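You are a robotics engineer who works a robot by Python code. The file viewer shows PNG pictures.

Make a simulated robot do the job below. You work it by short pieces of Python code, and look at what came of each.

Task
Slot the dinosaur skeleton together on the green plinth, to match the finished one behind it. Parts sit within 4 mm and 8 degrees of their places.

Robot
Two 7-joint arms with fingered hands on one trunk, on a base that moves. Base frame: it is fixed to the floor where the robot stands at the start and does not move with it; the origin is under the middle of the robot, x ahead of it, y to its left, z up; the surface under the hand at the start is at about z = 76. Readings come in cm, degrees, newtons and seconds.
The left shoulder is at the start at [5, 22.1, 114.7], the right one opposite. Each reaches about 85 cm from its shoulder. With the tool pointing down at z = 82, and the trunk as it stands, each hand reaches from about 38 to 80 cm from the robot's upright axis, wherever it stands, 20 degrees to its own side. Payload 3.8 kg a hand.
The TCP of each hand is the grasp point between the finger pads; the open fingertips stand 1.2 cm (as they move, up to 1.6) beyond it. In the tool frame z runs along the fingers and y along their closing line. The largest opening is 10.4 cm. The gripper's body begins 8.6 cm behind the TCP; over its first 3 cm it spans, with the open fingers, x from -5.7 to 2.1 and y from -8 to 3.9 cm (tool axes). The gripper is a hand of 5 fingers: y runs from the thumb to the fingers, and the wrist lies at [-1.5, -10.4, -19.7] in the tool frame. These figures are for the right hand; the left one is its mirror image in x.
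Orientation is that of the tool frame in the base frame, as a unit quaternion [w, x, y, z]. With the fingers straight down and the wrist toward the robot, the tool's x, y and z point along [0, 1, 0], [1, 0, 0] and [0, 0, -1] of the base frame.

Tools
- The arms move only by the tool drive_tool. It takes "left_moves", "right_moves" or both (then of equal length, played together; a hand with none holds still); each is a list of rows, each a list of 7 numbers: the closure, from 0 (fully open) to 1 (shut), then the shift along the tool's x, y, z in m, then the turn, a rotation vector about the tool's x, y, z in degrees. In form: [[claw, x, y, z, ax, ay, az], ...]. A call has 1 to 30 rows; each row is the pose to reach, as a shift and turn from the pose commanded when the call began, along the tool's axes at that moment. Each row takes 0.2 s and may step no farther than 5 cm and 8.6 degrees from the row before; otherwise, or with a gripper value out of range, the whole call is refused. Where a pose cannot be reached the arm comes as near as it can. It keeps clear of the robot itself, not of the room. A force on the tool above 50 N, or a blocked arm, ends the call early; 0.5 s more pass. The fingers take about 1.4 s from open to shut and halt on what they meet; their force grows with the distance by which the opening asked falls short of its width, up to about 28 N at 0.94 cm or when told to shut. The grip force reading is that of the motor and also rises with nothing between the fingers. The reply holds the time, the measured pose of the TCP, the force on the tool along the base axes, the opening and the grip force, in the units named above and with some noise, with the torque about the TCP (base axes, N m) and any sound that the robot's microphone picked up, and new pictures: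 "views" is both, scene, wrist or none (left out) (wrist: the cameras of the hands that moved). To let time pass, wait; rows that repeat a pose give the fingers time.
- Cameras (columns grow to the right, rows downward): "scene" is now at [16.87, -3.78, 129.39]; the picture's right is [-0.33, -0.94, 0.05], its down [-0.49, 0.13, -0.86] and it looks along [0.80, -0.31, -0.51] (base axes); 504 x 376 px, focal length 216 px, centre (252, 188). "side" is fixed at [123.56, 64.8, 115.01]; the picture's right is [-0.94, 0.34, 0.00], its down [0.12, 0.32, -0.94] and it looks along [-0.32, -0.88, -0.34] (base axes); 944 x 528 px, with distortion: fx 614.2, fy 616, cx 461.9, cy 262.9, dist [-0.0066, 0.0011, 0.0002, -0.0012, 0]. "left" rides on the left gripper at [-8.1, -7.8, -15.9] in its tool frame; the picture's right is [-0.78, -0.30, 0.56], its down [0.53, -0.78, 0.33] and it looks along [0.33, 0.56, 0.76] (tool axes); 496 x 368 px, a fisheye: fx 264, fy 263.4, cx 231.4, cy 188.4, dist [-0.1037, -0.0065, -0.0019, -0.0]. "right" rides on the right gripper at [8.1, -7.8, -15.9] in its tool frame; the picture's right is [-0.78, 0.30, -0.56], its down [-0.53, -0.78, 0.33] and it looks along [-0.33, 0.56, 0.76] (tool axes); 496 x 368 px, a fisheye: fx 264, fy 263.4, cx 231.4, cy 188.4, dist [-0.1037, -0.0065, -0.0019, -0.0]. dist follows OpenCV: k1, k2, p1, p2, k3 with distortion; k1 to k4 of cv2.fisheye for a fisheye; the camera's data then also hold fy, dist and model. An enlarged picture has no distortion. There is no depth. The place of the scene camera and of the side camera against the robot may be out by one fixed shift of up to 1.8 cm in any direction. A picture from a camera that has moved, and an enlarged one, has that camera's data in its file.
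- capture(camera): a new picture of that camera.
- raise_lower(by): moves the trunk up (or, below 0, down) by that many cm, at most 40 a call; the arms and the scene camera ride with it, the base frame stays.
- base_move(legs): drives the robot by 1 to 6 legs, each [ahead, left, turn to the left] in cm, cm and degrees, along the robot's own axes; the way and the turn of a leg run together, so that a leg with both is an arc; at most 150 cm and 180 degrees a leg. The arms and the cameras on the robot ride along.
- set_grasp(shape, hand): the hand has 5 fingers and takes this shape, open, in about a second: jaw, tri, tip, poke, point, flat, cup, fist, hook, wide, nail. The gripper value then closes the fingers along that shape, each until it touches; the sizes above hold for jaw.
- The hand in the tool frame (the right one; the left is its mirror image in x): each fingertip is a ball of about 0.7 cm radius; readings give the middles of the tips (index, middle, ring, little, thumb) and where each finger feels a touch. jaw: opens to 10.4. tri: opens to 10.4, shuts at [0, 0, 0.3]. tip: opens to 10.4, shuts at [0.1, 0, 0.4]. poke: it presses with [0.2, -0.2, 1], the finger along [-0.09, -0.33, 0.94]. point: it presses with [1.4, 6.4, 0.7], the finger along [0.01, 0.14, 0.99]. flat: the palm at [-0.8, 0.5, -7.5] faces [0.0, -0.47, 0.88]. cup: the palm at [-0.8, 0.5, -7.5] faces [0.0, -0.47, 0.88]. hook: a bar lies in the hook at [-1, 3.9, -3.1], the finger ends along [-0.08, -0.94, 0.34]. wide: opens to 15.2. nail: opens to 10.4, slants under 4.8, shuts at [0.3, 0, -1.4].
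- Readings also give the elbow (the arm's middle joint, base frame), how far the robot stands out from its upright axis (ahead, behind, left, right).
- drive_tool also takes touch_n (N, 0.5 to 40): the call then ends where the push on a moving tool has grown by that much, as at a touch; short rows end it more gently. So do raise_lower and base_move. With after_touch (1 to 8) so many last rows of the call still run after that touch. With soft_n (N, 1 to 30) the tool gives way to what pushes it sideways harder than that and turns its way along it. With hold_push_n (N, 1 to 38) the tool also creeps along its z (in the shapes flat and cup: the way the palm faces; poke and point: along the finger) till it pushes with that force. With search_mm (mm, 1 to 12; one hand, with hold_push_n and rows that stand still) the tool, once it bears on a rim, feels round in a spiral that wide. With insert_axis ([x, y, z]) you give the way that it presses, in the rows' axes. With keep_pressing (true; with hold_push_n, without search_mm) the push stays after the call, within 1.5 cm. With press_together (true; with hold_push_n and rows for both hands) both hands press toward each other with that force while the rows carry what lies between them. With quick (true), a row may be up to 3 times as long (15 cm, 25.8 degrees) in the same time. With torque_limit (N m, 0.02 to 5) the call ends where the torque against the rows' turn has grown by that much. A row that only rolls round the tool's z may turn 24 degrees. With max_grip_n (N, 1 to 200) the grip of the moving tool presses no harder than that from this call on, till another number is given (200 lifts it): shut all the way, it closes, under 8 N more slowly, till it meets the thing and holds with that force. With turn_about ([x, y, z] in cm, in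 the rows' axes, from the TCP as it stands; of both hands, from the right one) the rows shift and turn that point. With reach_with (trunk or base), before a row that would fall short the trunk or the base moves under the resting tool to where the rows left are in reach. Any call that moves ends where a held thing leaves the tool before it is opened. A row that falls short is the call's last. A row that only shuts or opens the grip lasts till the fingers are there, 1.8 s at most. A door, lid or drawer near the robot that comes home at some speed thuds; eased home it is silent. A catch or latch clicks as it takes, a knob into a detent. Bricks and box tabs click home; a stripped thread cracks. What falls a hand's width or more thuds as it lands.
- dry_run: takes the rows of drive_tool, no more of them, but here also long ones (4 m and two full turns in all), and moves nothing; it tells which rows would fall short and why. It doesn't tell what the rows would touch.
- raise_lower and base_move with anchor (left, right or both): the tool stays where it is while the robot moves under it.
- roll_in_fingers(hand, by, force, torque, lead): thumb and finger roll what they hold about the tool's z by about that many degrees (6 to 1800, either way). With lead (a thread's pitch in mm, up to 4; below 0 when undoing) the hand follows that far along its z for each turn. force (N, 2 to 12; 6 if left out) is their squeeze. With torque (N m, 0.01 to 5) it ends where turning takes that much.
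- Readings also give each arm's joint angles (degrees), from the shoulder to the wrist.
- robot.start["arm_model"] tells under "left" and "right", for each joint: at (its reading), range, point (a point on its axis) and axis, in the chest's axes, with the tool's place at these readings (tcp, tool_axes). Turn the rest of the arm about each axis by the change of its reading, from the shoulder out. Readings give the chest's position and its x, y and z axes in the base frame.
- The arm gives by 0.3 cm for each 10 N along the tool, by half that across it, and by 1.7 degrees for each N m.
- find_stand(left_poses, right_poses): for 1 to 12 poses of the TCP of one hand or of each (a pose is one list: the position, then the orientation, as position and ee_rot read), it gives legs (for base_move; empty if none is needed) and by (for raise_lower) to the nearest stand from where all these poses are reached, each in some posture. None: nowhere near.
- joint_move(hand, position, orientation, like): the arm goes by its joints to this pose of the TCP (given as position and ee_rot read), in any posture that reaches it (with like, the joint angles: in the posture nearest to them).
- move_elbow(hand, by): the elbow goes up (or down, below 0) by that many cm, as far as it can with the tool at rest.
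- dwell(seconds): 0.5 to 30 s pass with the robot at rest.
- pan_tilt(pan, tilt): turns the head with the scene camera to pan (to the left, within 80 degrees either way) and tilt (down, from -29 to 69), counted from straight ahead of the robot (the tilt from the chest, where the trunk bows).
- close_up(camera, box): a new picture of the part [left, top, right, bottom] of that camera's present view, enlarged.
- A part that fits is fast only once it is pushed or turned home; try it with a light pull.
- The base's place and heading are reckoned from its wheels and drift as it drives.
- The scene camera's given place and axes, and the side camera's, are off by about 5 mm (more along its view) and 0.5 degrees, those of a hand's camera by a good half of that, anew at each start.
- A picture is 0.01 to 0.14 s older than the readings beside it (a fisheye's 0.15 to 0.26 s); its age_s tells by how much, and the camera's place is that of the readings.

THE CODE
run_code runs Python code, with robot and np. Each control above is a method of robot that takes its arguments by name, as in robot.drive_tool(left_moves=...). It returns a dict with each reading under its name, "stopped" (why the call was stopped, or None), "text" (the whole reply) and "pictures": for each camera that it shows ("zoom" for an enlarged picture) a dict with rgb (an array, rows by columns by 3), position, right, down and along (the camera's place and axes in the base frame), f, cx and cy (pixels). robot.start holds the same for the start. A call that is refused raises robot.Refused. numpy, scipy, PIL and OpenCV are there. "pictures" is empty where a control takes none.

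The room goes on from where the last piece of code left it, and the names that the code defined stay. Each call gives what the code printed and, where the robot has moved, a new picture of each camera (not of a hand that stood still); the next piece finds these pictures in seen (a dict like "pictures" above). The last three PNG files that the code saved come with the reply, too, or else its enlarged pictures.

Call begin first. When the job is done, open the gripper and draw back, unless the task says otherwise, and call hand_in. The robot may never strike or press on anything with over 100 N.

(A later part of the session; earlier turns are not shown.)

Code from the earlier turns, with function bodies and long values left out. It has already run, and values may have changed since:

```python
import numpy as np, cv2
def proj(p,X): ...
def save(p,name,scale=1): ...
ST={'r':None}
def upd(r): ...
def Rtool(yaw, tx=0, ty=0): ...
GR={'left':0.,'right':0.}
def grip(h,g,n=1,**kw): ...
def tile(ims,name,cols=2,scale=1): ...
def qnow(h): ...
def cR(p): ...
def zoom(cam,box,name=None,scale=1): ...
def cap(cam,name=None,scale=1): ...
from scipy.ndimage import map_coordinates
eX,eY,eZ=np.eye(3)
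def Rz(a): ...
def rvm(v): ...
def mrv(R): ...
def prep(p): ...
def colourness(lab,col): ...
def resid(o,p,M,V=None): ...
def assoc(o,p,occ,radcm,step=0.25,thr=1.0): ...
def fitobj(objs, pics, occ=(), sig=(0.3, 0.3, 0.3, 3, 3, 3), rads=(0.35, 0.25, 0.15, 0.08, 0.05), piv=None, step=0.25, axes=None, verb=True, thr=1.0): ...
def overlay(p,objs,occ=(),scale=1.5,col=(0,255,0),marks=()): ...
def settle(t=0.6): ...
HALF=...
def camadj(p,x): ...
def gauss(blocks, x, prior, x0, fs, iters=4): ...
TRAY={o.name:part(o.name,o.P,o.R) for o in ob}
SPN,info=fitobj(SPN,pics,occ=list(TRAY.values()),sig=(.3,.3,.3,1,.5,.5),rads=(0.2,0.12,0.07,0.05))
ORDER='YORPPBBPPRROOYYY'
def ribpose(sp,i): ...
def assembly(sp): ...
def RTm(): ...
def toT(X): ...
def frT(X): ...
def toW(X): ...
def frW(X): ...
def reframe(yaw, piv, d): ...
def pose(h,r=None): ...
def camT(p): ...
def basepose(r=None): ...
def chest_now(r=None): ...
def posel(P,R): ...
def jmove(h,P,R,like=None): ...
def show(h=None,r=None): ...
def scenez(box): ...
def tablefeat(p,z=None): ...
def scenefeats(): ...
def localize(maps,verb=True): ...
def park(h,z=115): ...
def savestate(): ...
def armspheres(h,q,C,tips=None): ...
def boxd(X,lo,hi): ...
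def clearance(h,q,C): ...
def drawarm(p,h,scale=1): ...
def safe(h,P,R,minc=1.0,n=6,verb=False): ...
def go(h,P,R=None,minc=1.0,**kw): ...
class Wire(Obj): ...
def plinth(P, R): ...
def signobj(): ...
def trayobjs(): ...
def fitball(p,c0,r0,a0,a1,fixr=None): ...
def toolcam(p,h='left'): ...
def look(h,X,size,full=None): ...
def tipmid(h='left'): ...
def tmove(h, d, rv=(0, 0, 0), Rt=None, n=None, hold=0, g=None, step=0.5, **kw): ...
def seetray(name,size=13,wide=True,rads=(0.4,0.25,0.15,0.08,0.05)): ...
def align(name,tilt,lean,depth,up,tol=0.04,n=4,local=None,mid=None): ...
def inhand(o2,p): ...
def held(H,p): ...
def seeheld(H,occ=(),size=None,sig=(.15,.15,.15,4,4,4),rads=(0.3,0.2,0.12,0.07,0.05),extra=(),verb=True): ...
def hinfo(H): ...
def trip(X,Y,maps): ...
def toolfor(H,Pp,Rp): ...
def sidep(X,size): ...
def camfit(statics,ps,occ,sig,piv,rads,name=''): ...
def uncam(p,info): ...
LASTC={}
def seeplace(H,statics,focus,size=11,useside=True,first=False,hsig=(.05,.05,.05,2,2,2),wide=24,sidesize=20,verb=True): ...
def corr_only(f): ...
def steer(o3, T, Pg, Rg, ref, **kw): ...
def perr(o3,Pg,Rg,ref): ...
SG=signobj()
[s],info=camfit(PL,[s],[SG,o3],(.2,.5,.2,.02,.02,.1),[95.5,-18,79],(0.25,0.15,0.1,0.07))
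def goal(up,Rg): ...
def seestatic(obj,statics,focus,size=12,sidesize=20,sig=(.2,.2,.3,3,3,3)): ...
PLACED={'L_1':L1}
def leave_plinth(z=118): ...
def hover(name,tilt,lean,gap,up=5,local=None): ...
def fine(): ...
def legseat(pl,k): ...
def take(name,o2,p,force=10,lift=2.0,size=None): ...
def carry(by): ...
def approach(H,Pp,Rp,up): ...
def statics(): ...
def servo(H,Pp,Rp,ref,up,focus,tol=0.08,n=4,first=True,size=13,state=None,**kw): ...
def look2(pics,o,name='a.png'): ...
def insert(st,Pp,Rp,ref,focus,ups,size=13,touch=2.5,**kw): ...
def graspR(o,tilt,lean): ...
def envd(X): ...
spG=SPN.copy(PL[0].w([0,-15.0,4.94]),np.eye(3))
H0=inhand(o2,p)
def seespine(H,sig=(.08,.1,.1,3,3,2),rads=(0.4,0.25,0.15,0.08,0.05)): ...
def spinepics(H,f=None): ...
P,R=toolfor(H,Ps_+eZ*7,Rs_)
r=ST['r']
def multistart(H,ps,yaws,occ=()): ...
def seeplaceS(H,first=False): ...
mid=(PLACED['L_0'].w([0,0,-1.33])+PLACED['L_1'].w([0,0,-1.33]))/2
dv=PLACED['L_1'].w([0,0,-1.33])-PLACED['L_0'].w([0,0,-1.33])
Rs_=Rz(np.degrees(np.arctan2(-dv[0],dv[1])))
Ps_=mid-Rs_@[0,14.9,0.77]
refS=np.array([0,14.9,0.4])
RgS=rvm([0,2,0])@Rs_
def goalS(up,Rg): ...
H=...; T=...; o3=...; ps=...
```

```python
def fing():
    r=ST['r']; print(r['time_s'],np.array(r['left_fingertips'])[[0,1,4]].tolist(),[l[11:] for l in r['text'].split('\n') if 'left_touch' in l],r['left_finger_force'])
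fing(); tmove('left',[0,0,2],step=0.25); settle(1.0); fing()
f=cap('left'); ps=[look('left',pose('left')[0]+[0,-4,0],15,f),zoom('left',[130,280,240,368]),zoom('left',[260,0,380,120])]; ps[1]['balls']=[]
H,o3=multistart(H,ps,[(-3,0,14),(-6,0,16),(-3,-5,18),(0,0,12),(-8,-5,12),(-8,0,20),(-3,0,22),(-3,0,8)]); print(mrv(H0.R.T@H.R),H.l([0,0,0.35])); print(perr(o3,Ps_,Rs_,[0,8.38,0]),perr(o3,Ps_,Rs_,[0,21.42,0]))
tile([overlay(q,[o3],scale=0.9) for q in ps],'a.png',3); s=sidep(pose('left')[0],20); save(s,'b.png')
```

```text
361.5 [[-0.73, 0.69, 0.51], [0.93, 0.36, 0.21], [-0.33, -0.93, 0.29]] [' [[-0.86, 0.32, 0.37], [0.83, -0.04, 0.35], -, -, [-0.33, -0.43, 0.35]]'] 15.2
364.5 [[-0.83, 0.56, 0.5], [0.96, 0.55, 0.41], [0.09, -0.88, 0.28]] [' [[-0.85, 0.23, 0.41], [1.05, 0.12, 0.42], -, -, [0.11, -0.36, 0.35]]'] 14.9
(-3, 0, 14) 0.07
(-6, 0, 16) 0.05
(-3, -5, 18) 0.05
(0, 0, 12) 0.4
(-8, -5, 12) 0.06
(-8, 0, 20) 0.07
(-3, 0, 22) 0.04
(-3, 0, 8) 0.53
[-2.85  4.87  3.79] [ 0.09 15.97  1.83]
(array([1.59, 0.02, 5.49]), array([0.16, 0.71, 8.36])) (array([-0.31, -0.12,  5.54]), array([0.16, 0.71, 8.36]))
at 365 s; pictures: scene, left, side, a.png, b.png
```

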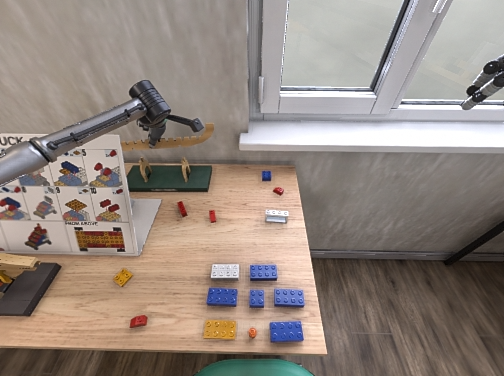

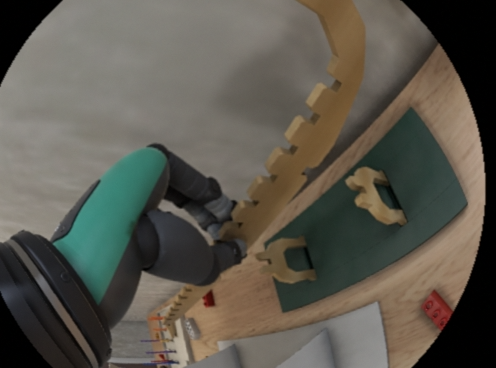

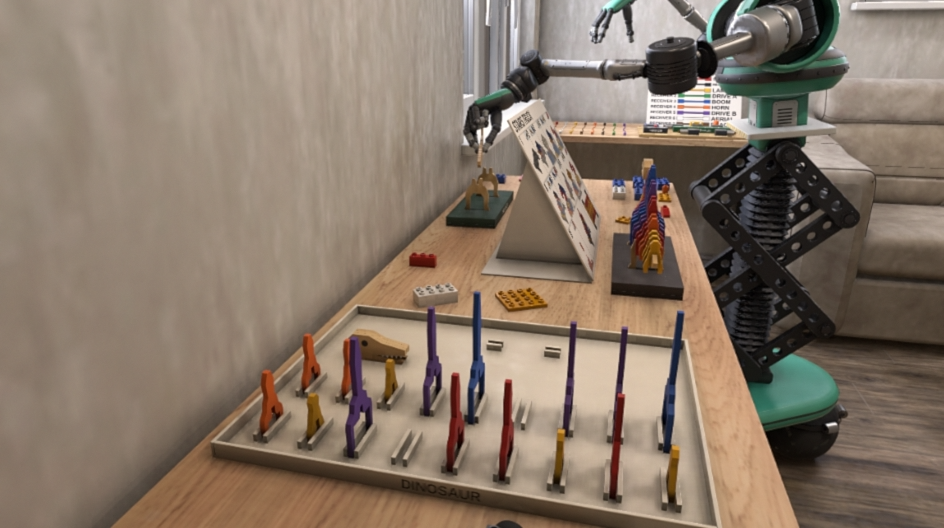

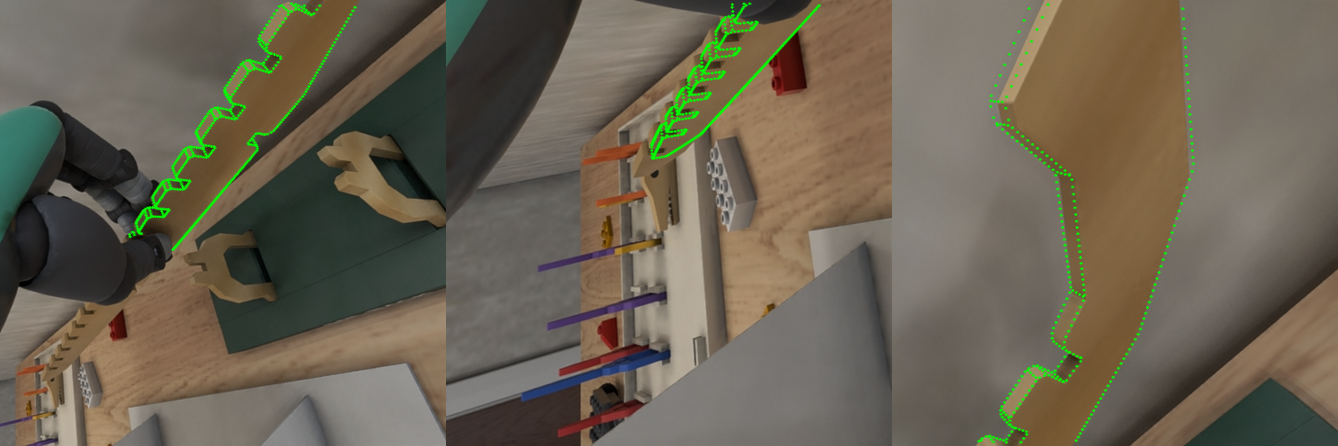

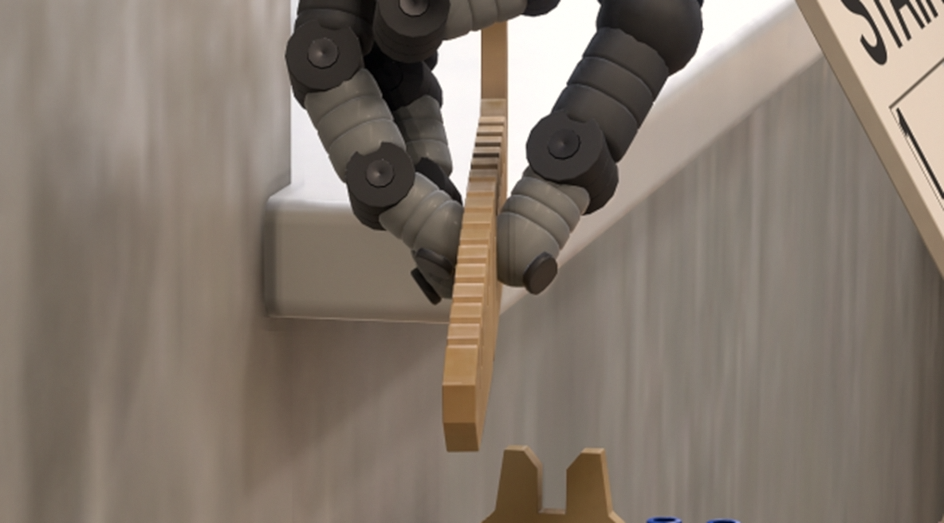

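```python
gy,gz=np.meshgrid(np.arange(-3,14,0.3),np.arange(-1,8,0.3)); GQ=np.c_[gy.ravel(),gz.ravel()]
_in=SPN.inside(GQ); from scipy.ndimage import binary_dilation
_ring=binary_dilation(_in.reshape(gy.shape),iterations=3).ravel()&~binary_dilation(_in.reshape(gy.shape),iterations=1).ravel()&(GQ[:,0]<7)
def coarseS(H,f):
    cn=colourness(prep(f),'T'); Pt,Rt=toolcam(f); piv=Pt+Rt@[0,0,0.35]; oo=held(H,f); best=(-9,)
    Li=np.c_[np.full(_in.sum(),-0.28),GQ[_in]]; Lo=np.c_[np.zeros(_ring.sum()),GQ[_ring]]
    def val(o,L):
        uv=proj(f,o.w(L)); ok=(uv[:,1]>1)&(uv[:,0]<490); return map_coordinates(cn,[uv[ok,1]-.5,uv[ok,0]-.5],order=1).mean()
    for pt in [-4,-2,0,2,4]:
        for yw in np.arange(-20,20.1,1.0):
            G=rvm(oo.R@[pt,0,yw]); o1=oo.copy(piv+G@(oo.P-piv),G@oo.R); s=val(o1,Li)-val(o1,Lo)-0.01*abs(pt)
            if s>best[0]: best=(s,o1)
    return inhand(best[1],f)
def quickS(H):
    f=cap('left'); H=coarseS(H,f); oo=held(H,f); ps=[look('left',oo.w([0,11.5,1.5]),14,f)]; Pt,Rt=toolcam(ps[0])
    o3,info=fitobj(held(H,ps[0]),ps,sig=(.1,.1,.1,2,2,2),piv=Pt+Rt@[0,0,0.35],axes=oo.R,rads=(0.4,0.2,0.1,0.06),step=0.2,verb=False); H=inhand(o3,ps[0])
    print('   inhand',mrv(H0.R.T@H.R).round(1),H.l([0,0,0.35]),'%.2f'%info['frac'],end=' '); fing(); return H
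for i in range(3): settle(0.5); H=quickS(H)
for i in range(3): grip('left',1.0,1); H=quickS(H)
fine()
```

```text
inhand [-0.8  5.2  6. ] [ 0.23 15.9   1.65] 0.80 365.0 [[-0.74, 0.65, 0.54], [0.96, 0.55, 0.41], [-0.01, -0.97, 0.29]] [' [[-0.82, 0.18, 0.37], [0.98, 0.14, 0.38], -, -, [0.14, -0.37, 0.3]]'] 14.9
   inhand [-0.9  5.9  5.2] [ 0.27 15.97  1.69] 0.81 365.5 [[-1.03, 0.57, 0.53], [0.98, 0.5, 0.38], [-0.02, -1.09, 0.31]] [' [[-1.07, 0.25, 0.45], [1.03, 0.08, 0.29], -, -, [0.01, -0.5, 0.31]]'] 14.7
   inhand [-0.9  5.9  5.3] [ 0.27 15.98  1.7 ] 0.80 366.0 [[-1.03, 0.57, 0.53], [0.98, 0.5, 0.38], [-0.02, -1.09, 0.31]] [' [[-1.0, 0.24, 0.39], [1.05, 0.07, 0.28], -, -, [-0.01, -0.5, 0.28]]'] 15.2
   inhand [-1.1  6.   5.1] [ 0.27 15.98  1.7 ] 0.77 366.4 [[-1.04, 0.62, 0.38], [1.03, 0.54, 0.48], [-0.02, -1.09, 0.31]] [' [[-1.05, 0.08, 0.38], [0.98, 0.1, 0.38], -, -, [0.0, -0.48, 0.26]]'] 14.6
   inhand [-2.1  6.2  4. ] [ 0.28 15.97  1.67] 0.78 366.7 [[-1.04, 0.62, 0.38], [1.03, 0.54, 0.48], [-0.02, -1.09, 0.31]] [' [[-1.0, 0.09, 0.33], [0.92, 0.15, 0.33], -, -, [0.06, -0.46, 0.34]]'] 14.9
   inhand [-2.1  6.2  4. ] [ 0.28 15.97  1.68] 0.79 367.0 [[-1.04, 0.62, 0.38], [1.03, 0.54, 0.48], [-0.02, -1.09, 0.31]] [' [[-1.01, 0.1, 0.42], [1.0, 0.0, 0.44], -, -, [-0.01, -0.43, 0.28]]'] 15.0
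at 367 s; pictures: scene, side, z.png
```

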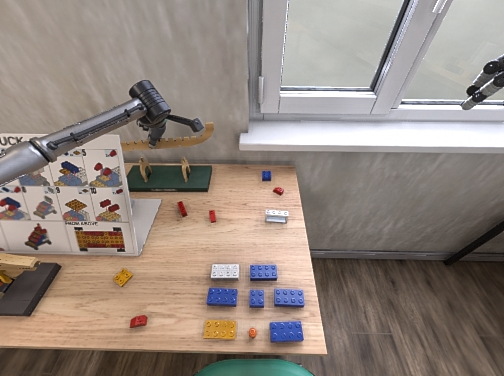

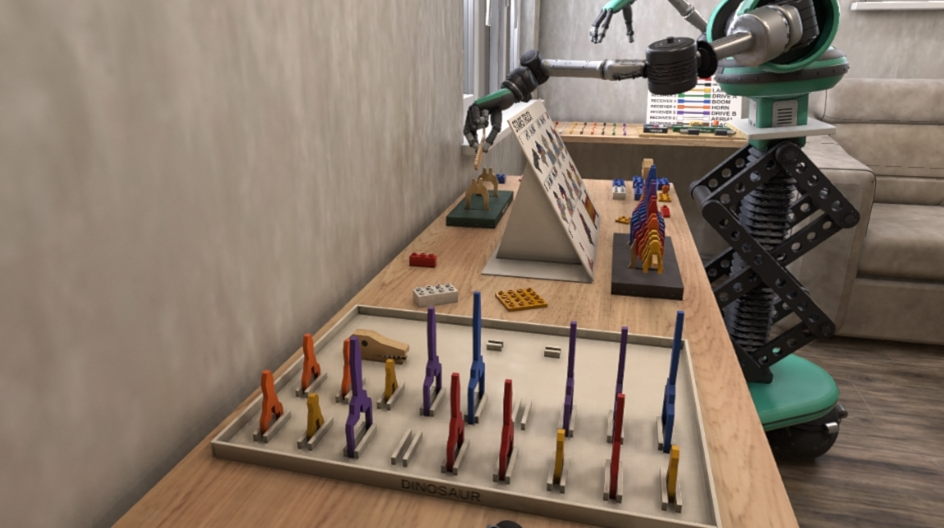

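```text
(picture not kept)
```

```python
def seeplaceS(H,first=False):
    f=cap('left'); H=coarseS(H,f); oo=held(H,f); ps=[look('left',oo.w([0,12.5,0.5]),15,f),look('left',[95.5,-21,82],22,f)]
    if not first: ps=[uncam(p,LASTC['info']) for p in ps]
    Pt,Rt=toolcam(ps[0]); oo=held(H,ps[0])
    o3,i3=fitobj(oo,ps,occ=statics(),sig=(.08,.08,.08,2,2,2),piv=Pt+Rt@[0,0,0.35],axes=oo.R,rads=(0.4,0.2,0.1,0.06),step=0.2,verb=False); H=inhand(o3,ps[0])
    ps,info=camfit(statics(),ps,[SG,o3],(.15,.15,.15,.1,.1,.15),[95.5,-18,84],(0.25,0.12,0.07,0.05))
    Pt,Rt=toolcam(ps[0]); P0,R0=toolcam(f); LASTC['info']=dict(G=R0@Rt.T,piv=Pt,d=P0-Pt); o3=held(H,ps[0])
    print('S %.2f cam %.2f'%(i3['frac'],info['frac']),'front',perr(o3,Ps_,Rs_,[0,8.38,0])[0],'hind',*perr(o3,Ps_,Rs_,[0,21.42,0]),'inhand',mrv(H0.R.T@H.R).round(1),H.l([0,0,.35])[2].round(2),clearance('left',qnow('left'),chest_now()),'F',toT(ST['r']['left_mean force']).round(1))
    if min(i3['frac'],info['frac'])<0.3: tile([overlay(q,[o3]+statics(),scale=0.9) for q in ps],'a.png',4); raise RuntimeError('poor fit')
    return H,o3,ps,(Pt,Rt)
refS=np.array([0,21.42,0]); RgS=rvm([-3,2.5,0])@Rs_
settle(0.5); H,o3,ps,T=seeplaceS(H)
for up in [4.0,3.0,2.45,2.45]:
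    a=np.abs(mrv(RgS@o3.R.T)).max(); steer(o3,T,goalS(up,RgS),RgS,refS,n=int(max(3,a/1.2,abs(perr(o3,Ps_,Rs_,refS)[0][2]-up)/0.3))); settle(0.5); H,o3,ps,T=seeplaceS(H)
s=sidep([95.5,-15,86],20); tile([overlay(ps[0],[o3],occ=statics(),scale=1.05),s],'a.png',2)
```

```text
S 0.58 cam 0.43 front [1.31 0.2  5.78] hind [-0.63  0.06  6.04] [0.98 2.5  8.59] inhand [-2.1  6.2  4. ] 1.68 (4.7, 'sign', 'flange') F [-0.1 -0.1 -0.7]
S 0.70 cam 0.56 front [ 0.13 -0.08  4.76] hind [-0.22 -0.1   4.16] [-2.66  0.9   1.53] inhand [-1.4  4.6  5.4] 1.68 (2.0, 'sign', 'flange') F [-0.2  0.1 -0.5]
S 0.74 cam 0.55 front [-0.62  0.02  3.91] hind [ 0.44 -0.07  2.86] [-4.46  4.13 -4.83] inhand [-3.3  6.1  0.3] 1.67 (1.9, 'sign', 'flange') F [ 0.   0.2 -0.3]
S 0.71 cam 0.57 front [0.05 0.04 3.02] hind [-0.16  0.03  2.55] [-2.09  1.73  0.87] inhand [-2.2  5.5  1.3] 1.67 (2.5, 'sign', 'flange') F [ 0.4 -0.  -0.3]
S 0.70 cam 0.56 front [ 0.03 -0.02  3.16] hind [ 0.06 -0.04  2.44] [-3.14  2.83 -0.2 ] inhand [-2.3  5.6  1.2] 1.68 (2.4, 'sign', 'flange') F [ 0.  -0.2 -1. ]
at 374 s; pictures: scene, left, side, a.png
```

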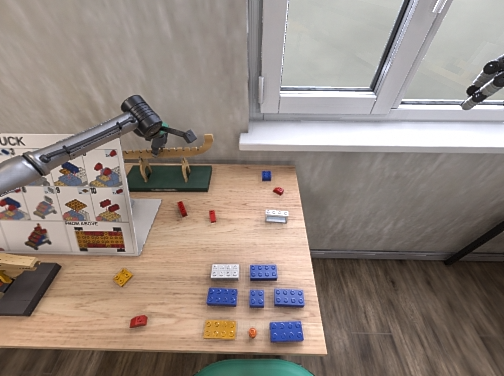

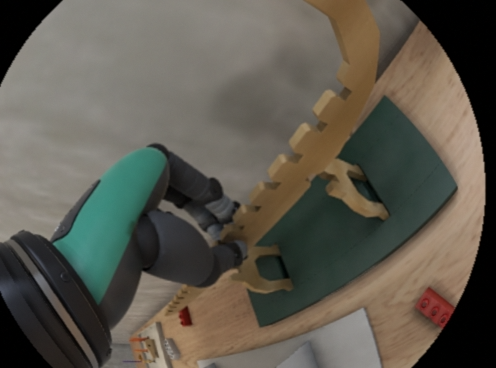

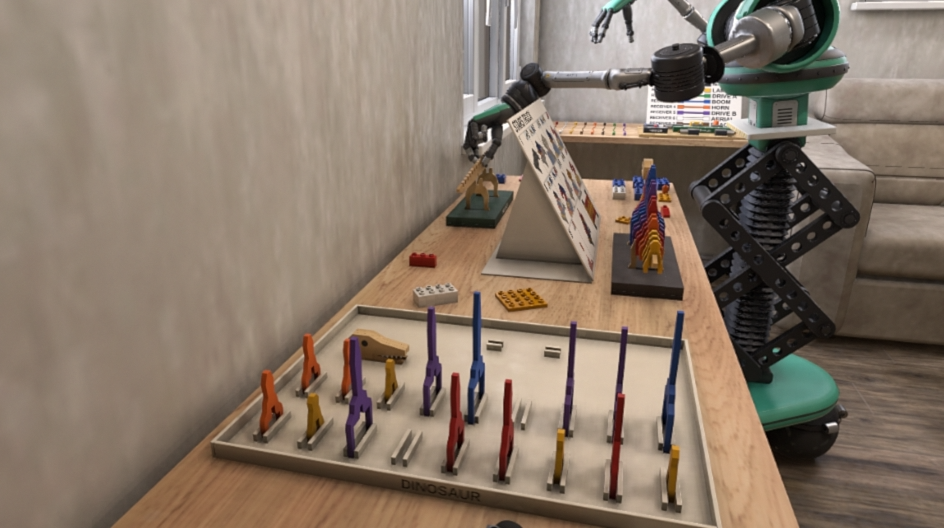

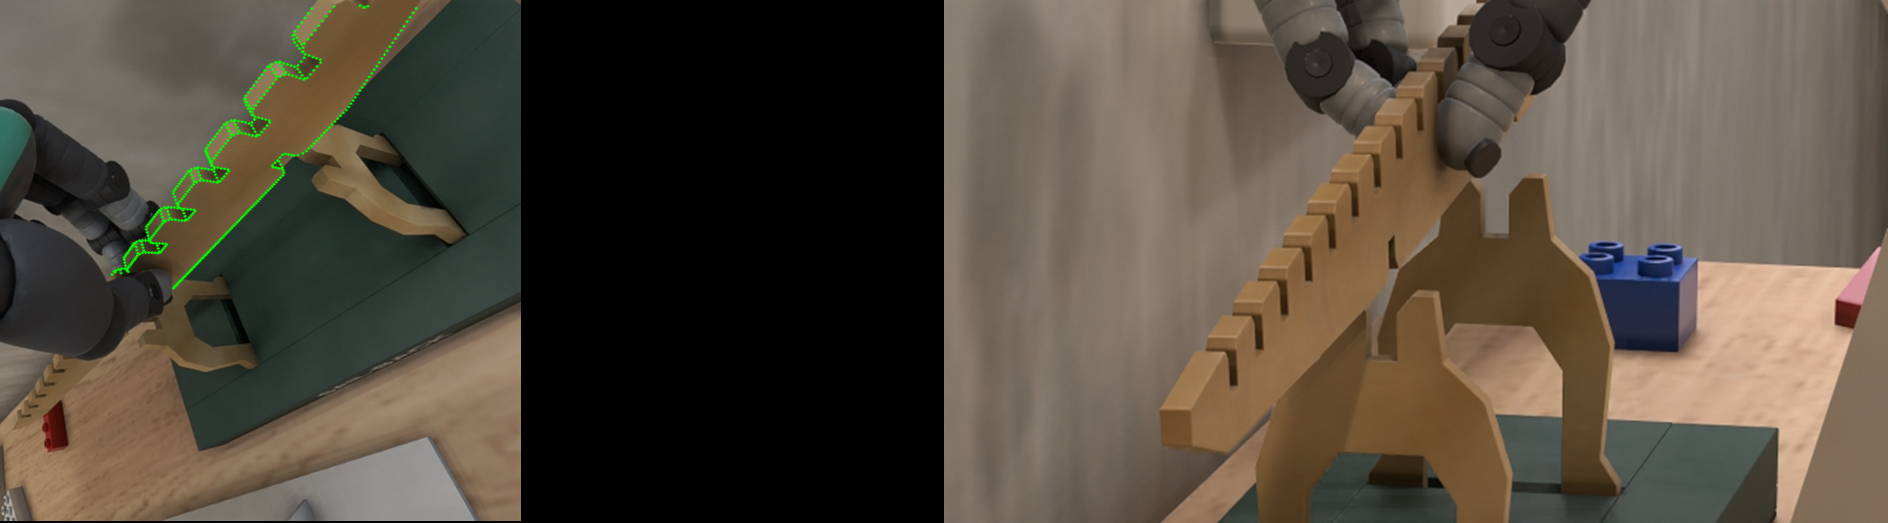

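```python
ok=True
for up,pt,rl in [(1.55,-2.5,2.5),(0.9,-1.5,2),(0.45,-0.5,1.5)]:
    RgS=rvm([pt,rl,0])@Rs_
    r=steer(o3,T,goalS(up,RgS),RgS,refS,n=4,touch_n=3); settle(0.5); H,o3,ps,T=seeplaceS(H)
    eh,a=perr(o3,Ps_,Rs_,refS); ef=perr(o3,Ps_,Rs_,[0,8.38,0])[0]
    if r['stopped'] or abs(eh[0])>0.25 or abs(ef[0])>0.3 or eh[2]>up+0.3: ok=False; break
print(ok)
s=sidep([95.5,-15,86],20); tile([overlay(ps[0],[o3],occ=statics(),scale=1.05),s],'a.png',2)
```

```text
S 0.68 cam 0.54 front [0.08 0.02 2.11] hind [0.02 0.   1.54] [-2.51  1.9   0.2 ] inhand [-2.1  5.1  1.6] 1.68 (2.3, 'sign', 'fore') F [ 0.2 -0.4 -0.4]
S 0.70 cam 0.61 front [0.04 0.01 1.2 ] hind [-0.06  0.01  0.87] [-1.48  1.94  0.41] inhand [-2.2  5.1  1.8] 1.68 (2.2, 'sign', 'fore') F [ 0.2 -0.3 -0.7]
S 0.55 cam 0.50 front [0.02 0.08 0.62] hind [0.04 0.08 0.5 ] [-0.51  1.77 -0.1 ] inhand [-2.2  5.3  1.8] 1.7 (2.2, 'sign', 'fore') F [ 0.4 -0.1 -0.1]
True
at 379 s; pictures: scene, left, side, a.png
```

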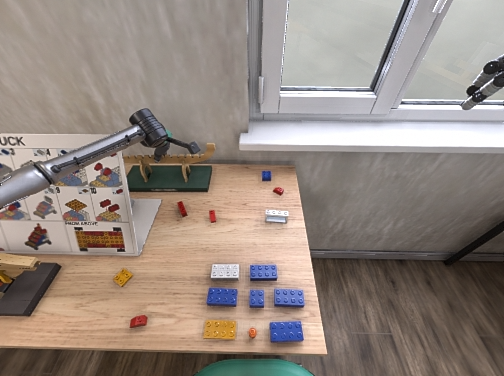

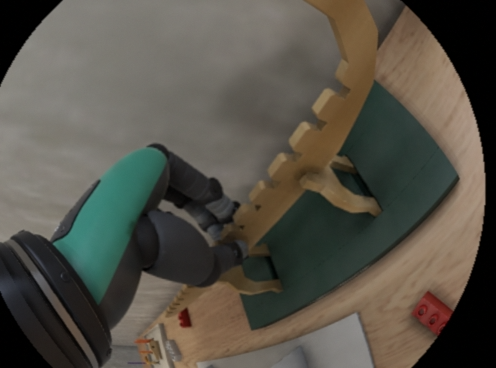

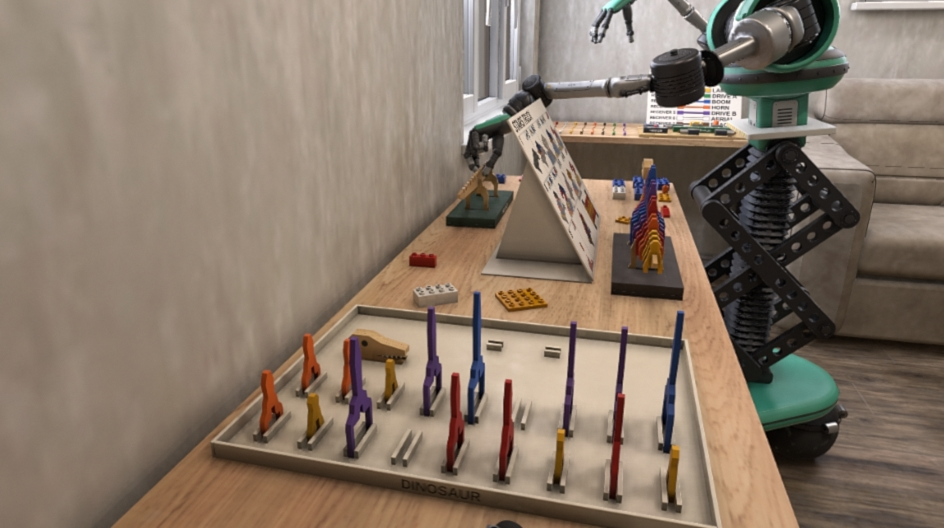

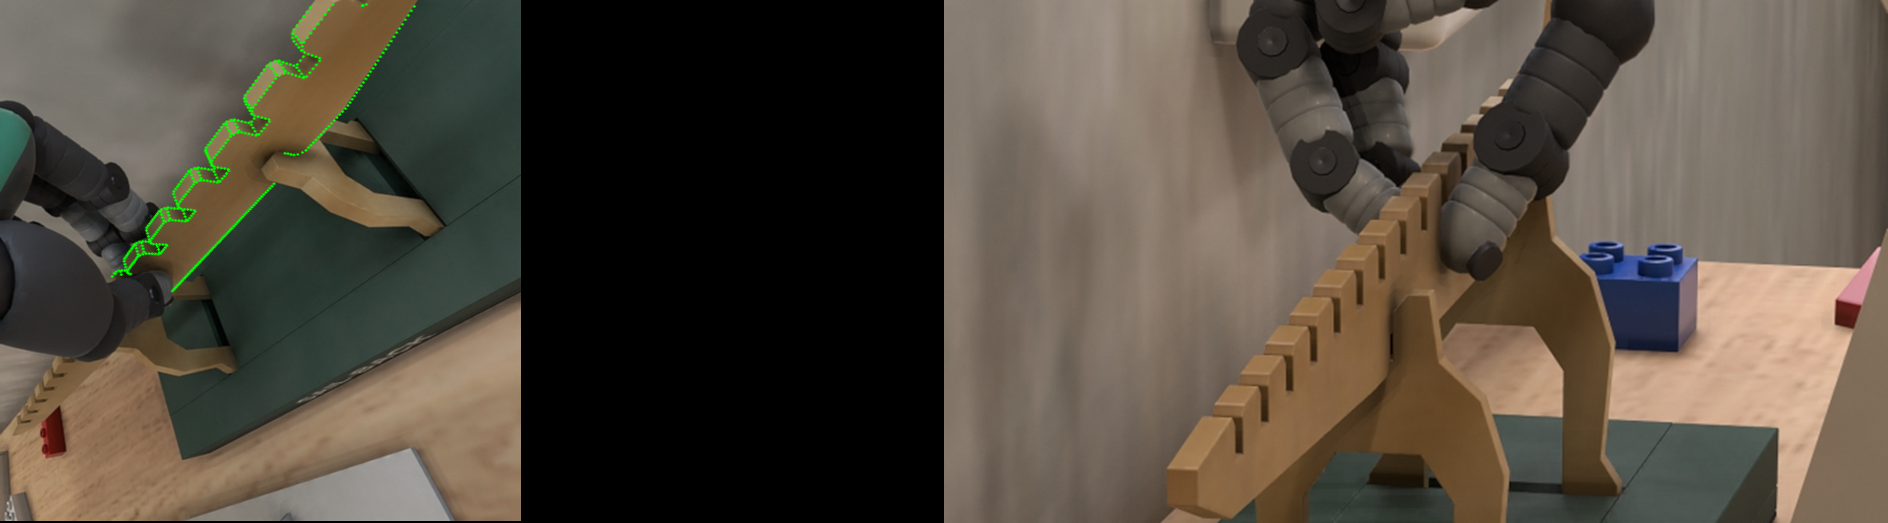

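```python
RgS=rvm([0,1.2,0])@Rs_
r=steer(o3,T,goalS(-0.3,RgS)+[0,0.02,0],RgS,refS,n=8,touch_n=3); settle(0.5); H,o3,ps,T=seeplaceS(H)
eh,a=perr(o3,Ps_,Rs_,refS); ef=perr(o3,Ps_,Rs_,[0,8.38,0])[0]
if max(eh[2],ef[2])<0.25:
    grip('left',0.9,1); grip('left',0.76,3); tmove('left',[0,-1.5,4.5],step=0.6); settle(0.7); show('left')
    f=cap('left'); ps=[look('left',o3.w([0,12,0.5]),16,f),look('left',[95.5,-22,83],24,f)]; ps=[uncam(p,LASTC['info']) for p in ps]
    ps,info=camfit(statics(),ps,[SG,o3],(.15,.15,.15,.1,.1,.15),[95.5,-18,84],(0.25,0.12,0.07,0.05))
    s=sidep([95.5,-15,85],22); s['balls']=ps[0]['balls']
    SP,info=fitobj(o3,ps+[s],occ=statics()+[SG],sig=(.1,.1,.1,1,2,1),piv=o3.w([0,15,1]),rads=(0.2,0.1,0.06,0.05),step=0.15); print(perr(SP,Ps_,Rs_,[0,8.38,0]),perr(SP,Ps_,Rs_,refS))
    PLACED['S']=SP
tile([overlay(ps[1],statics(),scale=1.05),overlay(s,statics(),occ=[SG],scale=1)],'a.png',2)
```

```text
STOP stopped in row 8 (left hand): the force on the tool changed by as much as was asked; the commanded pose now lies on the row's line, as far along as the tool got
S 0.64 cam 0.58 front [-0.02 -0.02  0.02] hind [-0.01 -0.02  0.01] [-0.06  1.22 -0.04] inhand [-2.1  5.2  1.8] 1.67 (2.3, 'sign', 'fore') F [-0.6 -0.2  1.1]
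left P [ 96.02 -18.89  89.71] y [ 1.   -0.04  0.07] z [ 0.08  0.45 -0.89] F [-0.4  0.2  0.1] gap 2.29 gf 0.1 q [ 72  38 -71  77  26 -69  34] elb [ 56.  -9. 109.]
base [ 28.55 -47.16   0.2 ] chest z 118.07 t 387.4 stopped None
fit S dx [ 0.05  0.06 -0.1  -0.15 -0.17 -0.13] sd [0.   0.   0.   0.02 0.07 0.01] n 1567 frac 0.51 med 0.024
(array([ 0.02,  0.03, -0.06]), array([-0.21,  1.06, -0.17])) (array([ 0.06,  0.03, -0.11]), array([-0.21,  1.06, -0.17]))
at 387 s; pictures: scene, left, side, a.png
```

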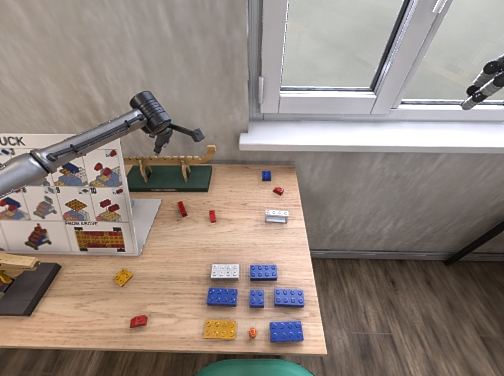

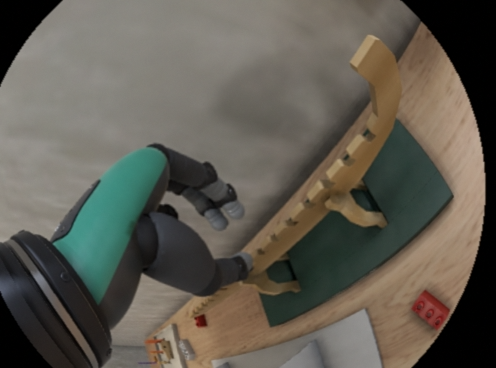

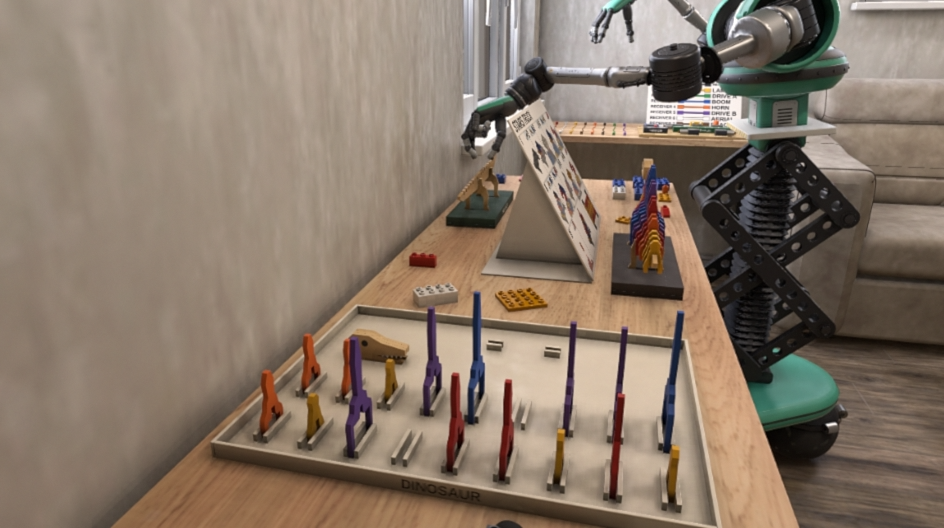

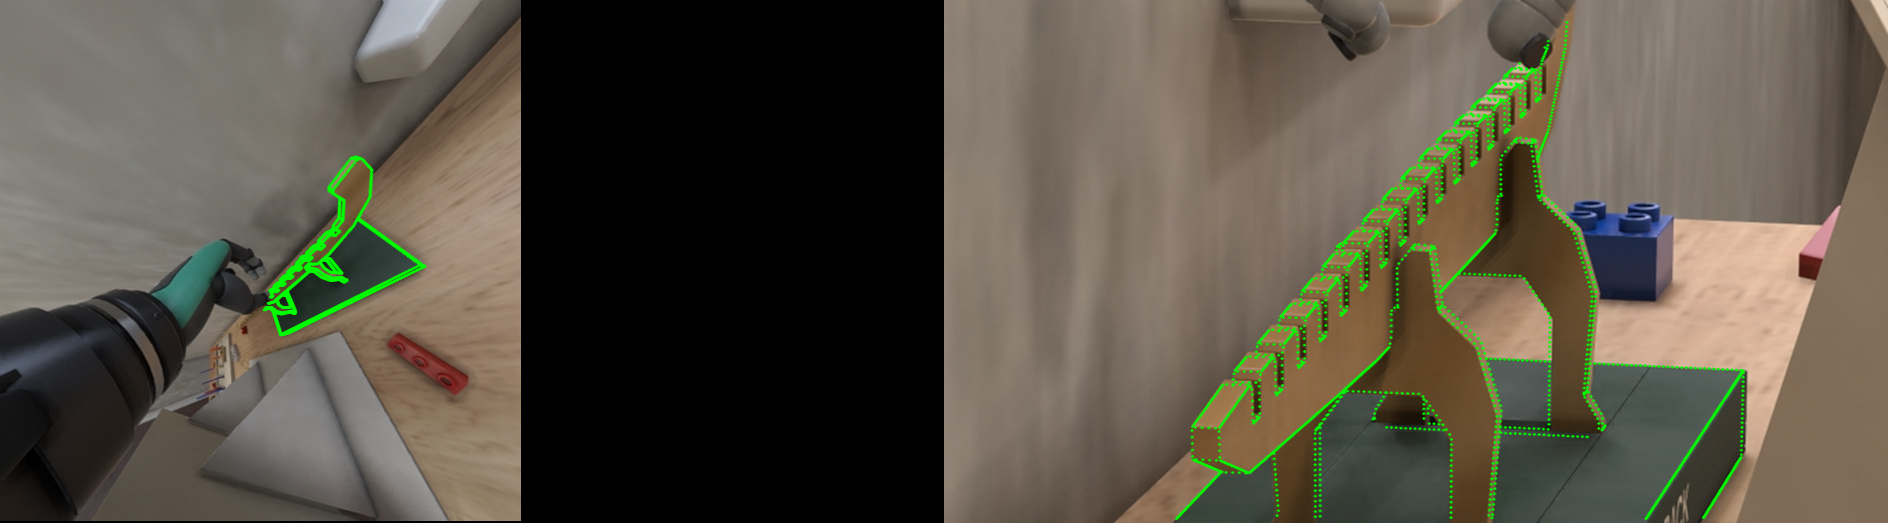

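```python
def zoomat(cam,X,size,name=None,scale=1,full=None):
    p=full or cap(cam); u,v=proj(p,X)[0]; H_,W=p['rgb'].shape[:2]
    D=np.linalg.norm(np.array(X)-p['position']); hw=size/2/D*p['f']
    hh=hw if cam in('left','right') else hw*H_/W
    b=np.array([max(0,u-hw),max(0,v-hh),min(W,u+hw),min(H_,v+hh)])
    if cam in('left','right'):
        b=np.clip(b,[p['cx']-160,p['cy']-150]*2,[p['cx']+160,p['cy']+150]*2)
        if min(b[2]-b[0],b[3]-b[1])<20: b=np.array([max(0,u-hw),max(0,v-hh),min(W,u+hw),min(H_,v+hh)])
    return zoom(cam,b,name,scale)
def bundle(objs,fixed,views,vpri,opri,rads=(0.3,0.2,0.12,0.08,0.06),extra=()):
    nv=6*len(views); n=nv+6*len(objs); x=np.zeros(n); prior=np.r_[np.concatenate(vpri),np.concatenate([opri if o.name not in fixed else [1e-4]*6 for o in objs])]
    pv=[o.w(o.lv().mean(0)) for o in objs]
    def mo(k,y): G=rvm(y[3:]); return objs[k].copy(pv[k]+G@(objs[k].P-pv[k])+y[:3],G@objs[k].R)
    def mc(p,y):
        q=camadj(p,y)
        if 'balls' in p: q['balls']=[(B+y[:3],r) for B,r in p['balls']]
        return q
    for rc in rads:
        ob=[mo(k,x[nv+6*k:nv+6*k+6]) for k in range(len(objs))]; blocks=[]
        for vi,v in enumerate(views):
            for p in v:
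                prep(p); q=mc(p,x[6*vi:6*vi+6])
                for k,o in enumerate(ob):
                    M=assoc(o,q,ob+list(extra),rc,0.2,0.5)
                    if M is not None: blocks.append((np.r_[6*vi:6*vi+6,nv+6*k:nv+6*k+6],lambda y,k=k,p=p,M=M:resid(mo(k,y[6:]),camadj(p,y[:6]),M)))
        x,_=gauss(blocks,x,prior,np.zeros(n),max(0.015,rc/5),iters=2)
    e=np.concatenate([f(x[i]) for i,f in blocks]); print('bundle n',len(e),'med',np.median(abs(e)).round(4))
    return [mo(k,x[nv+6*k:nv+6*k+6]) for k in range(len(objs))],[[mc(p,x[6*vi:6*vi+6]) for p in v] for vi,v in enumerate(views)],x
def survey(poses,targets,size=15):
    V=[]
    for P,R in poses:
        go('left',P,R); settle(); f=cap('left'); ps=[]
        for X in targets:
            u,v=proj(f,X)[0]
            if 200<u<385 and 45<v<335: ps.append(look('left',X,size,f))
        if not ps: continue
        ps=[uncam(p,LASTC['info']) for p in ps]
        ps,info=camfit(statics(),ps,[SG],(.3,.3,.3,.15,.15,.2),[95.5,-18,84],(0.45,0.3,0.2,0.1,0.06)); print('view',len(ps),info['x'],round(info['frac'],2)); V.append(ps)
    return V
go('left',pose('left')[0]+[-0.5,0,9],Rtool(0,0,15)); r=upd(robot.set_grasp(shape='tip',hand='left')); GR['left']=0; grip('left',0.74,3)
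V=survey([([93,-22,101],Rtool(0,3,10)),([92,-8,104],Rtool(0,5,10)),([91,6,108],Rtool(-15,5,5))],[[95.5,y,84] for y in (-31,-21,-11,-1)])
ss=[sidep([95.5,-12,84],24),sidep([95.5,-25,86],18)]
ob,VV,xb=bundle(statics(),['G','slot0','slot1'],V+[ss],[[.15,.15,.15,.15,.15,.15]]*len(V)+[[.3,.8,.3,.1,.1,.1]],[.1,.1,.1,1,1,1],extra=[SG])
print(xb.reshape(-1,6)); 
for o in ob[3:]: PLACED[o.name]=o
SIDEPL=(VV[-1][0]['position'],cR(VV[-1][0])); SP=PLACED['S']; print(SP.P,mrv(SP.R),[SP.l(PLACED[k].P) for k in ('L_0','L_1')])
tile([overlay(VV[1][-1],statics(),scale=1.05),overlay(VV[-1][0],statics(),occ=[SG],scale=1)],'a.png',2)
```

```text
view 4 [ 0.01 -0.11  0.37  0.03 -0.04 -0.13] 0.8
view 2 [ 0.06  0.12  0.48  0.14 -0.08  0.01] 0.84
view 2 [ 0.1   0.22  0.33  0.54 -0.08  0.26] 0.72
bundle n 7035 med 0.0066
[[-0.26 -0.03 -0.06  0.05 -0.37 -0.01]
 [-0.28 -0.04 -0.06  0.05 -0.38 -0.  ]
 [-0.26 -0.1  -0.15  0.12 -0.35  0.04]
 [ 0.02 -1.32 -0.08  0.07  0.    0.1 ]
 [ 0.    0.    0.   -0.    0.   -0.  ]
 [ 0.    0.    0.    0.   -0.   -0.  ]
 [-0.   -0.   -0.    0.    0.    0.  ]
 [ 0.    0.03  0.   -0.29 -0.07 -0.55]
 [-0.03  0.04 -0.05  0.47 -0.16 -0.43]
 [-0.08 -0.02  0.07  0.03 -0.31 -0.01]]
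[ 95.44 -33.19  83.95] [-0.18  0.75 -0.33] [array([-0.02,  8.4 ,  2.08]), array([-0.01, 21.44,  2.1 ])]
at 397 s; pictures: scene, left, side, a.png
```

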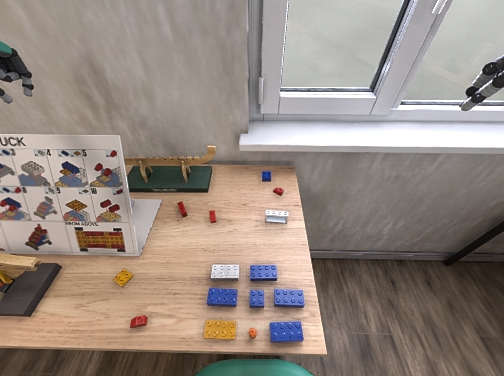

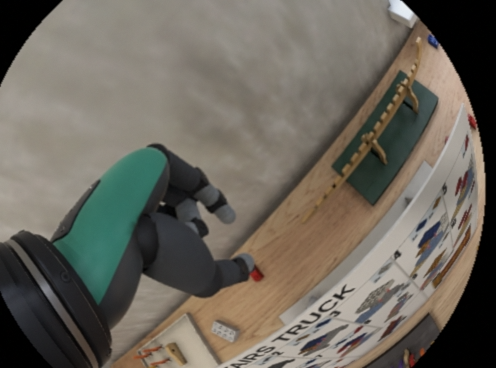

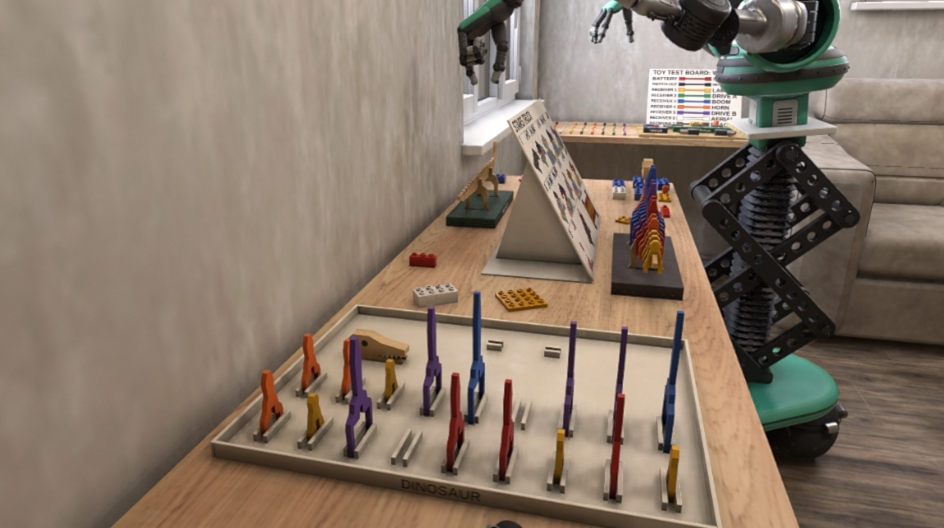

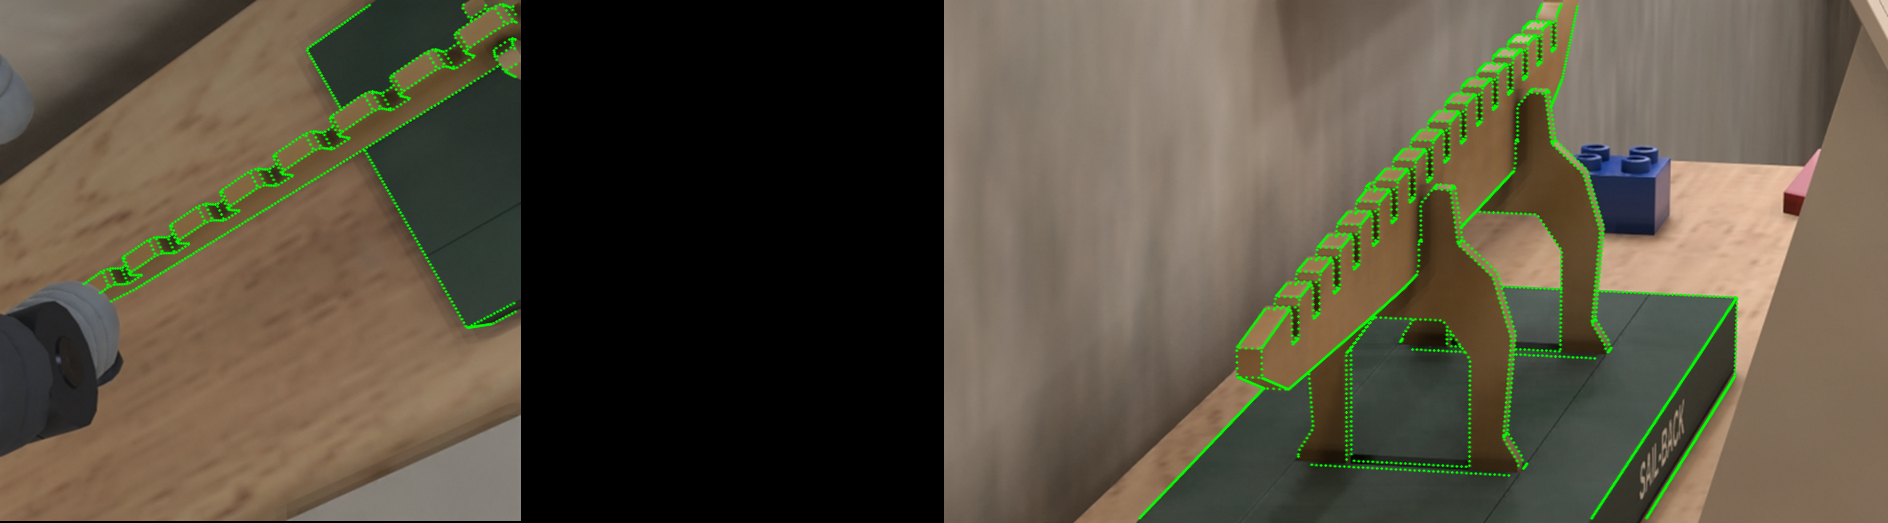

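```python
DEP={'Y':1.05,'O':1.45,'R':2.0,'P':2.45,'B':2.6}
def trunk(z):
    dz=z-ST['r']['chest position'][2]
    if abs(dz)>2: r=upd(robot.raise_lower(by=float(dz*0.92))); assert not r['stopped'],r['stopped']
def pickrib(name,tilt,lean,force=6,by=55,cz=None):
    k=name[0]; trip(28,by,['tray28','tray'])
    if cz: trunk(cz); park('left',116)
    hover(name,tilt,lean,2.7,up=6)
    o2,p,g=align(name,tilt,lean,DEP[k],DEP[k]+1.2,tol=0.12,n=2)
    o2,p,g=align(name,tilt,lean,DEP[k],0.0,tol=0.06,n=4)
    Pt,Rt=toolcam(p); e=o2.l(Pt+Rt@[0,0,0.35])+[0,0,DEP[k]]
    if abs(e[0])>0.1 or abs(e[1])>0.15 or abs(e[2])>0.2: save(overlay(p,[o2]),'a.png'); raise RuntimeError('not centred %s'%e)
    return take(name,o2,p,force=force,lift=2.0)
def carry(by):
    P,R=pose('left'); go('left',[P[0],P[1],P[2]+7],R,step=1.2); go('left',[P[0]-2,P[1],109],R,step=2); go('left',[min(P[0],72),80,116],Rtool(-58,3,5)); park('left',119 if ST['r']['chest position'][2]>115 else 113)
    trunk(118); trip(28,by,['pl27','pl51'])
def ribgoal(i,tilt=0):
    Pp,Rp=ribpose(PLACED['S'],i); ref=np.array([0,0,HALF[ORDER[i]][-1][1]])
    Rg=rvm([0,tilt,0])@Rz(mrv(Rp)[2]); return Pp+Rp@ref-Rg@ref,Rg,ref
def seeplace(H,stat,focus,size=11,useside=True,first=False,hsig=(.05,.05,.05,2,2,2),wide=21,sidesize=22,verb=False):
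    f=cap('left'); ps=[look('left',focus,size,f),look('left',np.array([95.5,focus[1]-4,83]),wide,f)]
    if not first: ps=[uncam(p,LASTC['info']) for p in ps]
    near=[o for o in stat if o.name in('S','G') or abs(o.P[1]-focus[1]+2)<15]
    Pt,Rt=toolcam(ps[0]); oo=held(H,ps[0])
    if first:
        oo,i0=fitobj(oo,ps,sig=(.08,.08,.08,3,3,3),piv=Pt+Rt@[0,0,0.35],axes=oo.R,rads=(0.45,0.3,0.15,0.08),step=0.2,verb=False); H=inhand(oo,ps[0])
    rads=(0.7,0.5,0.35,0.22,0.12,0.07,0.05) if first else (0.25,0.12,0.07,0.05)
    ps,info=camfit(near,ps,[SG,oo],(.4,.4,.3,.15,.15,.3) if first else (.15,.15,.15,.1,.1,.15),focus,rads)
    Pt,Rt=toolcam(ps[0]); P0,R0=toolcam(f); LASTC['info']=dict(G=R0@Rt.T,piv=Pt,d=P0-Pt)
    oo=held(H,ps[0]); s=sidep(focus,sidesize); s['balls']=ps[0]['balls']
    o3,i3=fitobj(oo,[ps[0]]+([s] if useside else []),occ=stat+[SG],sig=hsig,piv=Pt+Rt@[0,0,0.35],axes=oo.R,rads=(0.25,0.15,0.08,0.05),step=0.15,verb=False)
    LASTC['fr']=(info['frac'],i3['frac'])
    return inhand(o3,ps[0]),o3,[ps[0],s,ps[1]],(Pt,Rt),min(info['frac'],i3['frac'])
def ribfocus(i):
    k=ORDER[i]; Pp,Rp=ribpose(PLACED['S'],i); return Pp+[0,0,HALF[k][-1][1]+2.0], max(9,-min(z for y,z in HALF[k])*1.05)
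leave_plinth(); H=pickrib('R2',2,10); carry(-47)
i=2; Pp,Rp,ref=ribgoal(i); fc,sz=ribfocus(i); approach(H,Pp,Rp,5)
st=servo(H,Pp,Rp,ref,2.4,fc,size=sz); H,o3,pics,T,fr=st; print(hinfo(H),LASTC['fr']); look2(pics,o3)
```

```text
loc n 1934 / 4202 yaw -1.03 d [1.36 0.03] at [84. 68.] scale 0.9991 base [26.4  53.75  1.03] 
see R2 group [ 0.04  0.01 -0.19 -0.06  0.11  0.11] 0.63 own [ 0.01 -0.   -0.01  0.04  0.01  0.04] 0.76 n482
  err [ 0.02  0.05 -4.96] [0.09 0.07 0.07]
see R2 group [ 0.06 -0.06 -0.29  0.1   0.12  0.05] 0.75 own [-0.    0.    0.01  0.04 -0.   -0.03] 0.79 n240
  err [-0.    0.05 -0.05] [-0.09  0.1   0.  ]
see R2 group [ 0.06 -0.05 -0.3   0.11  0.08  0.06] 0.64 own [ 0.01 -0.   -0.    0.02 -0.02 -0.05] 0.74 n480
  err [ 0.01  0.05 -3.27] [-0.09  0.1  -0.01]
see R2 group [ 0.03  0.01 -0.27  0.03  0.09  0.1 ] 0.72 own [-0.    0.    0.01  0.02  0.   -0.01] 0.80 n242
  err [ 0.01 -0.03 -0.02] [ 0.06 -0.46 -0.03]
gap 1.19 gf 5.5 ['left_touch: [[-0.12, 0.69, 0.45], -, -, -, [0.0, -0.72, 0.18]]']
held tilt -0.2 lean 10.1 yaw 1.0 mid-in-part [-0.01 -0.08 -2.03] 0.89
loc n 2358 / 3784 yaw -0.43 d [ 0.17 -2.09] at [ 81. -45.] scale 1.0010 base [ 27.25 -45.52  -0.94] 
  e [0.01 0.21 5.54] ang [ 1.9 -0.3  0.5] fit 0.77 (6.6, 'wall', 'palm')
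  e [-0.13 -0.17  2.4 ] ang [-3.2  0.4  1.7] fit 0.72 (6.9, 'wall', 'palm')
  e [0.06 0.03 2.44] ang [ 2.7 -0.1 -3.2] fit 0.68 (6.3, 'wall', 'palm')
  e [-0.01  0.07  2.46] ang [ 0.1 -0.4  0.2] fit 0.73 (6.7, 'wall', 'palm')
tilt -1.8 lean 9.8 yaw 2.0 mid-in-part [-0.02 -0.07 -2.07] (0.7326254826254827, 0.861328125)
at 449 s; pictures: scene, right, left, side, a.png
```

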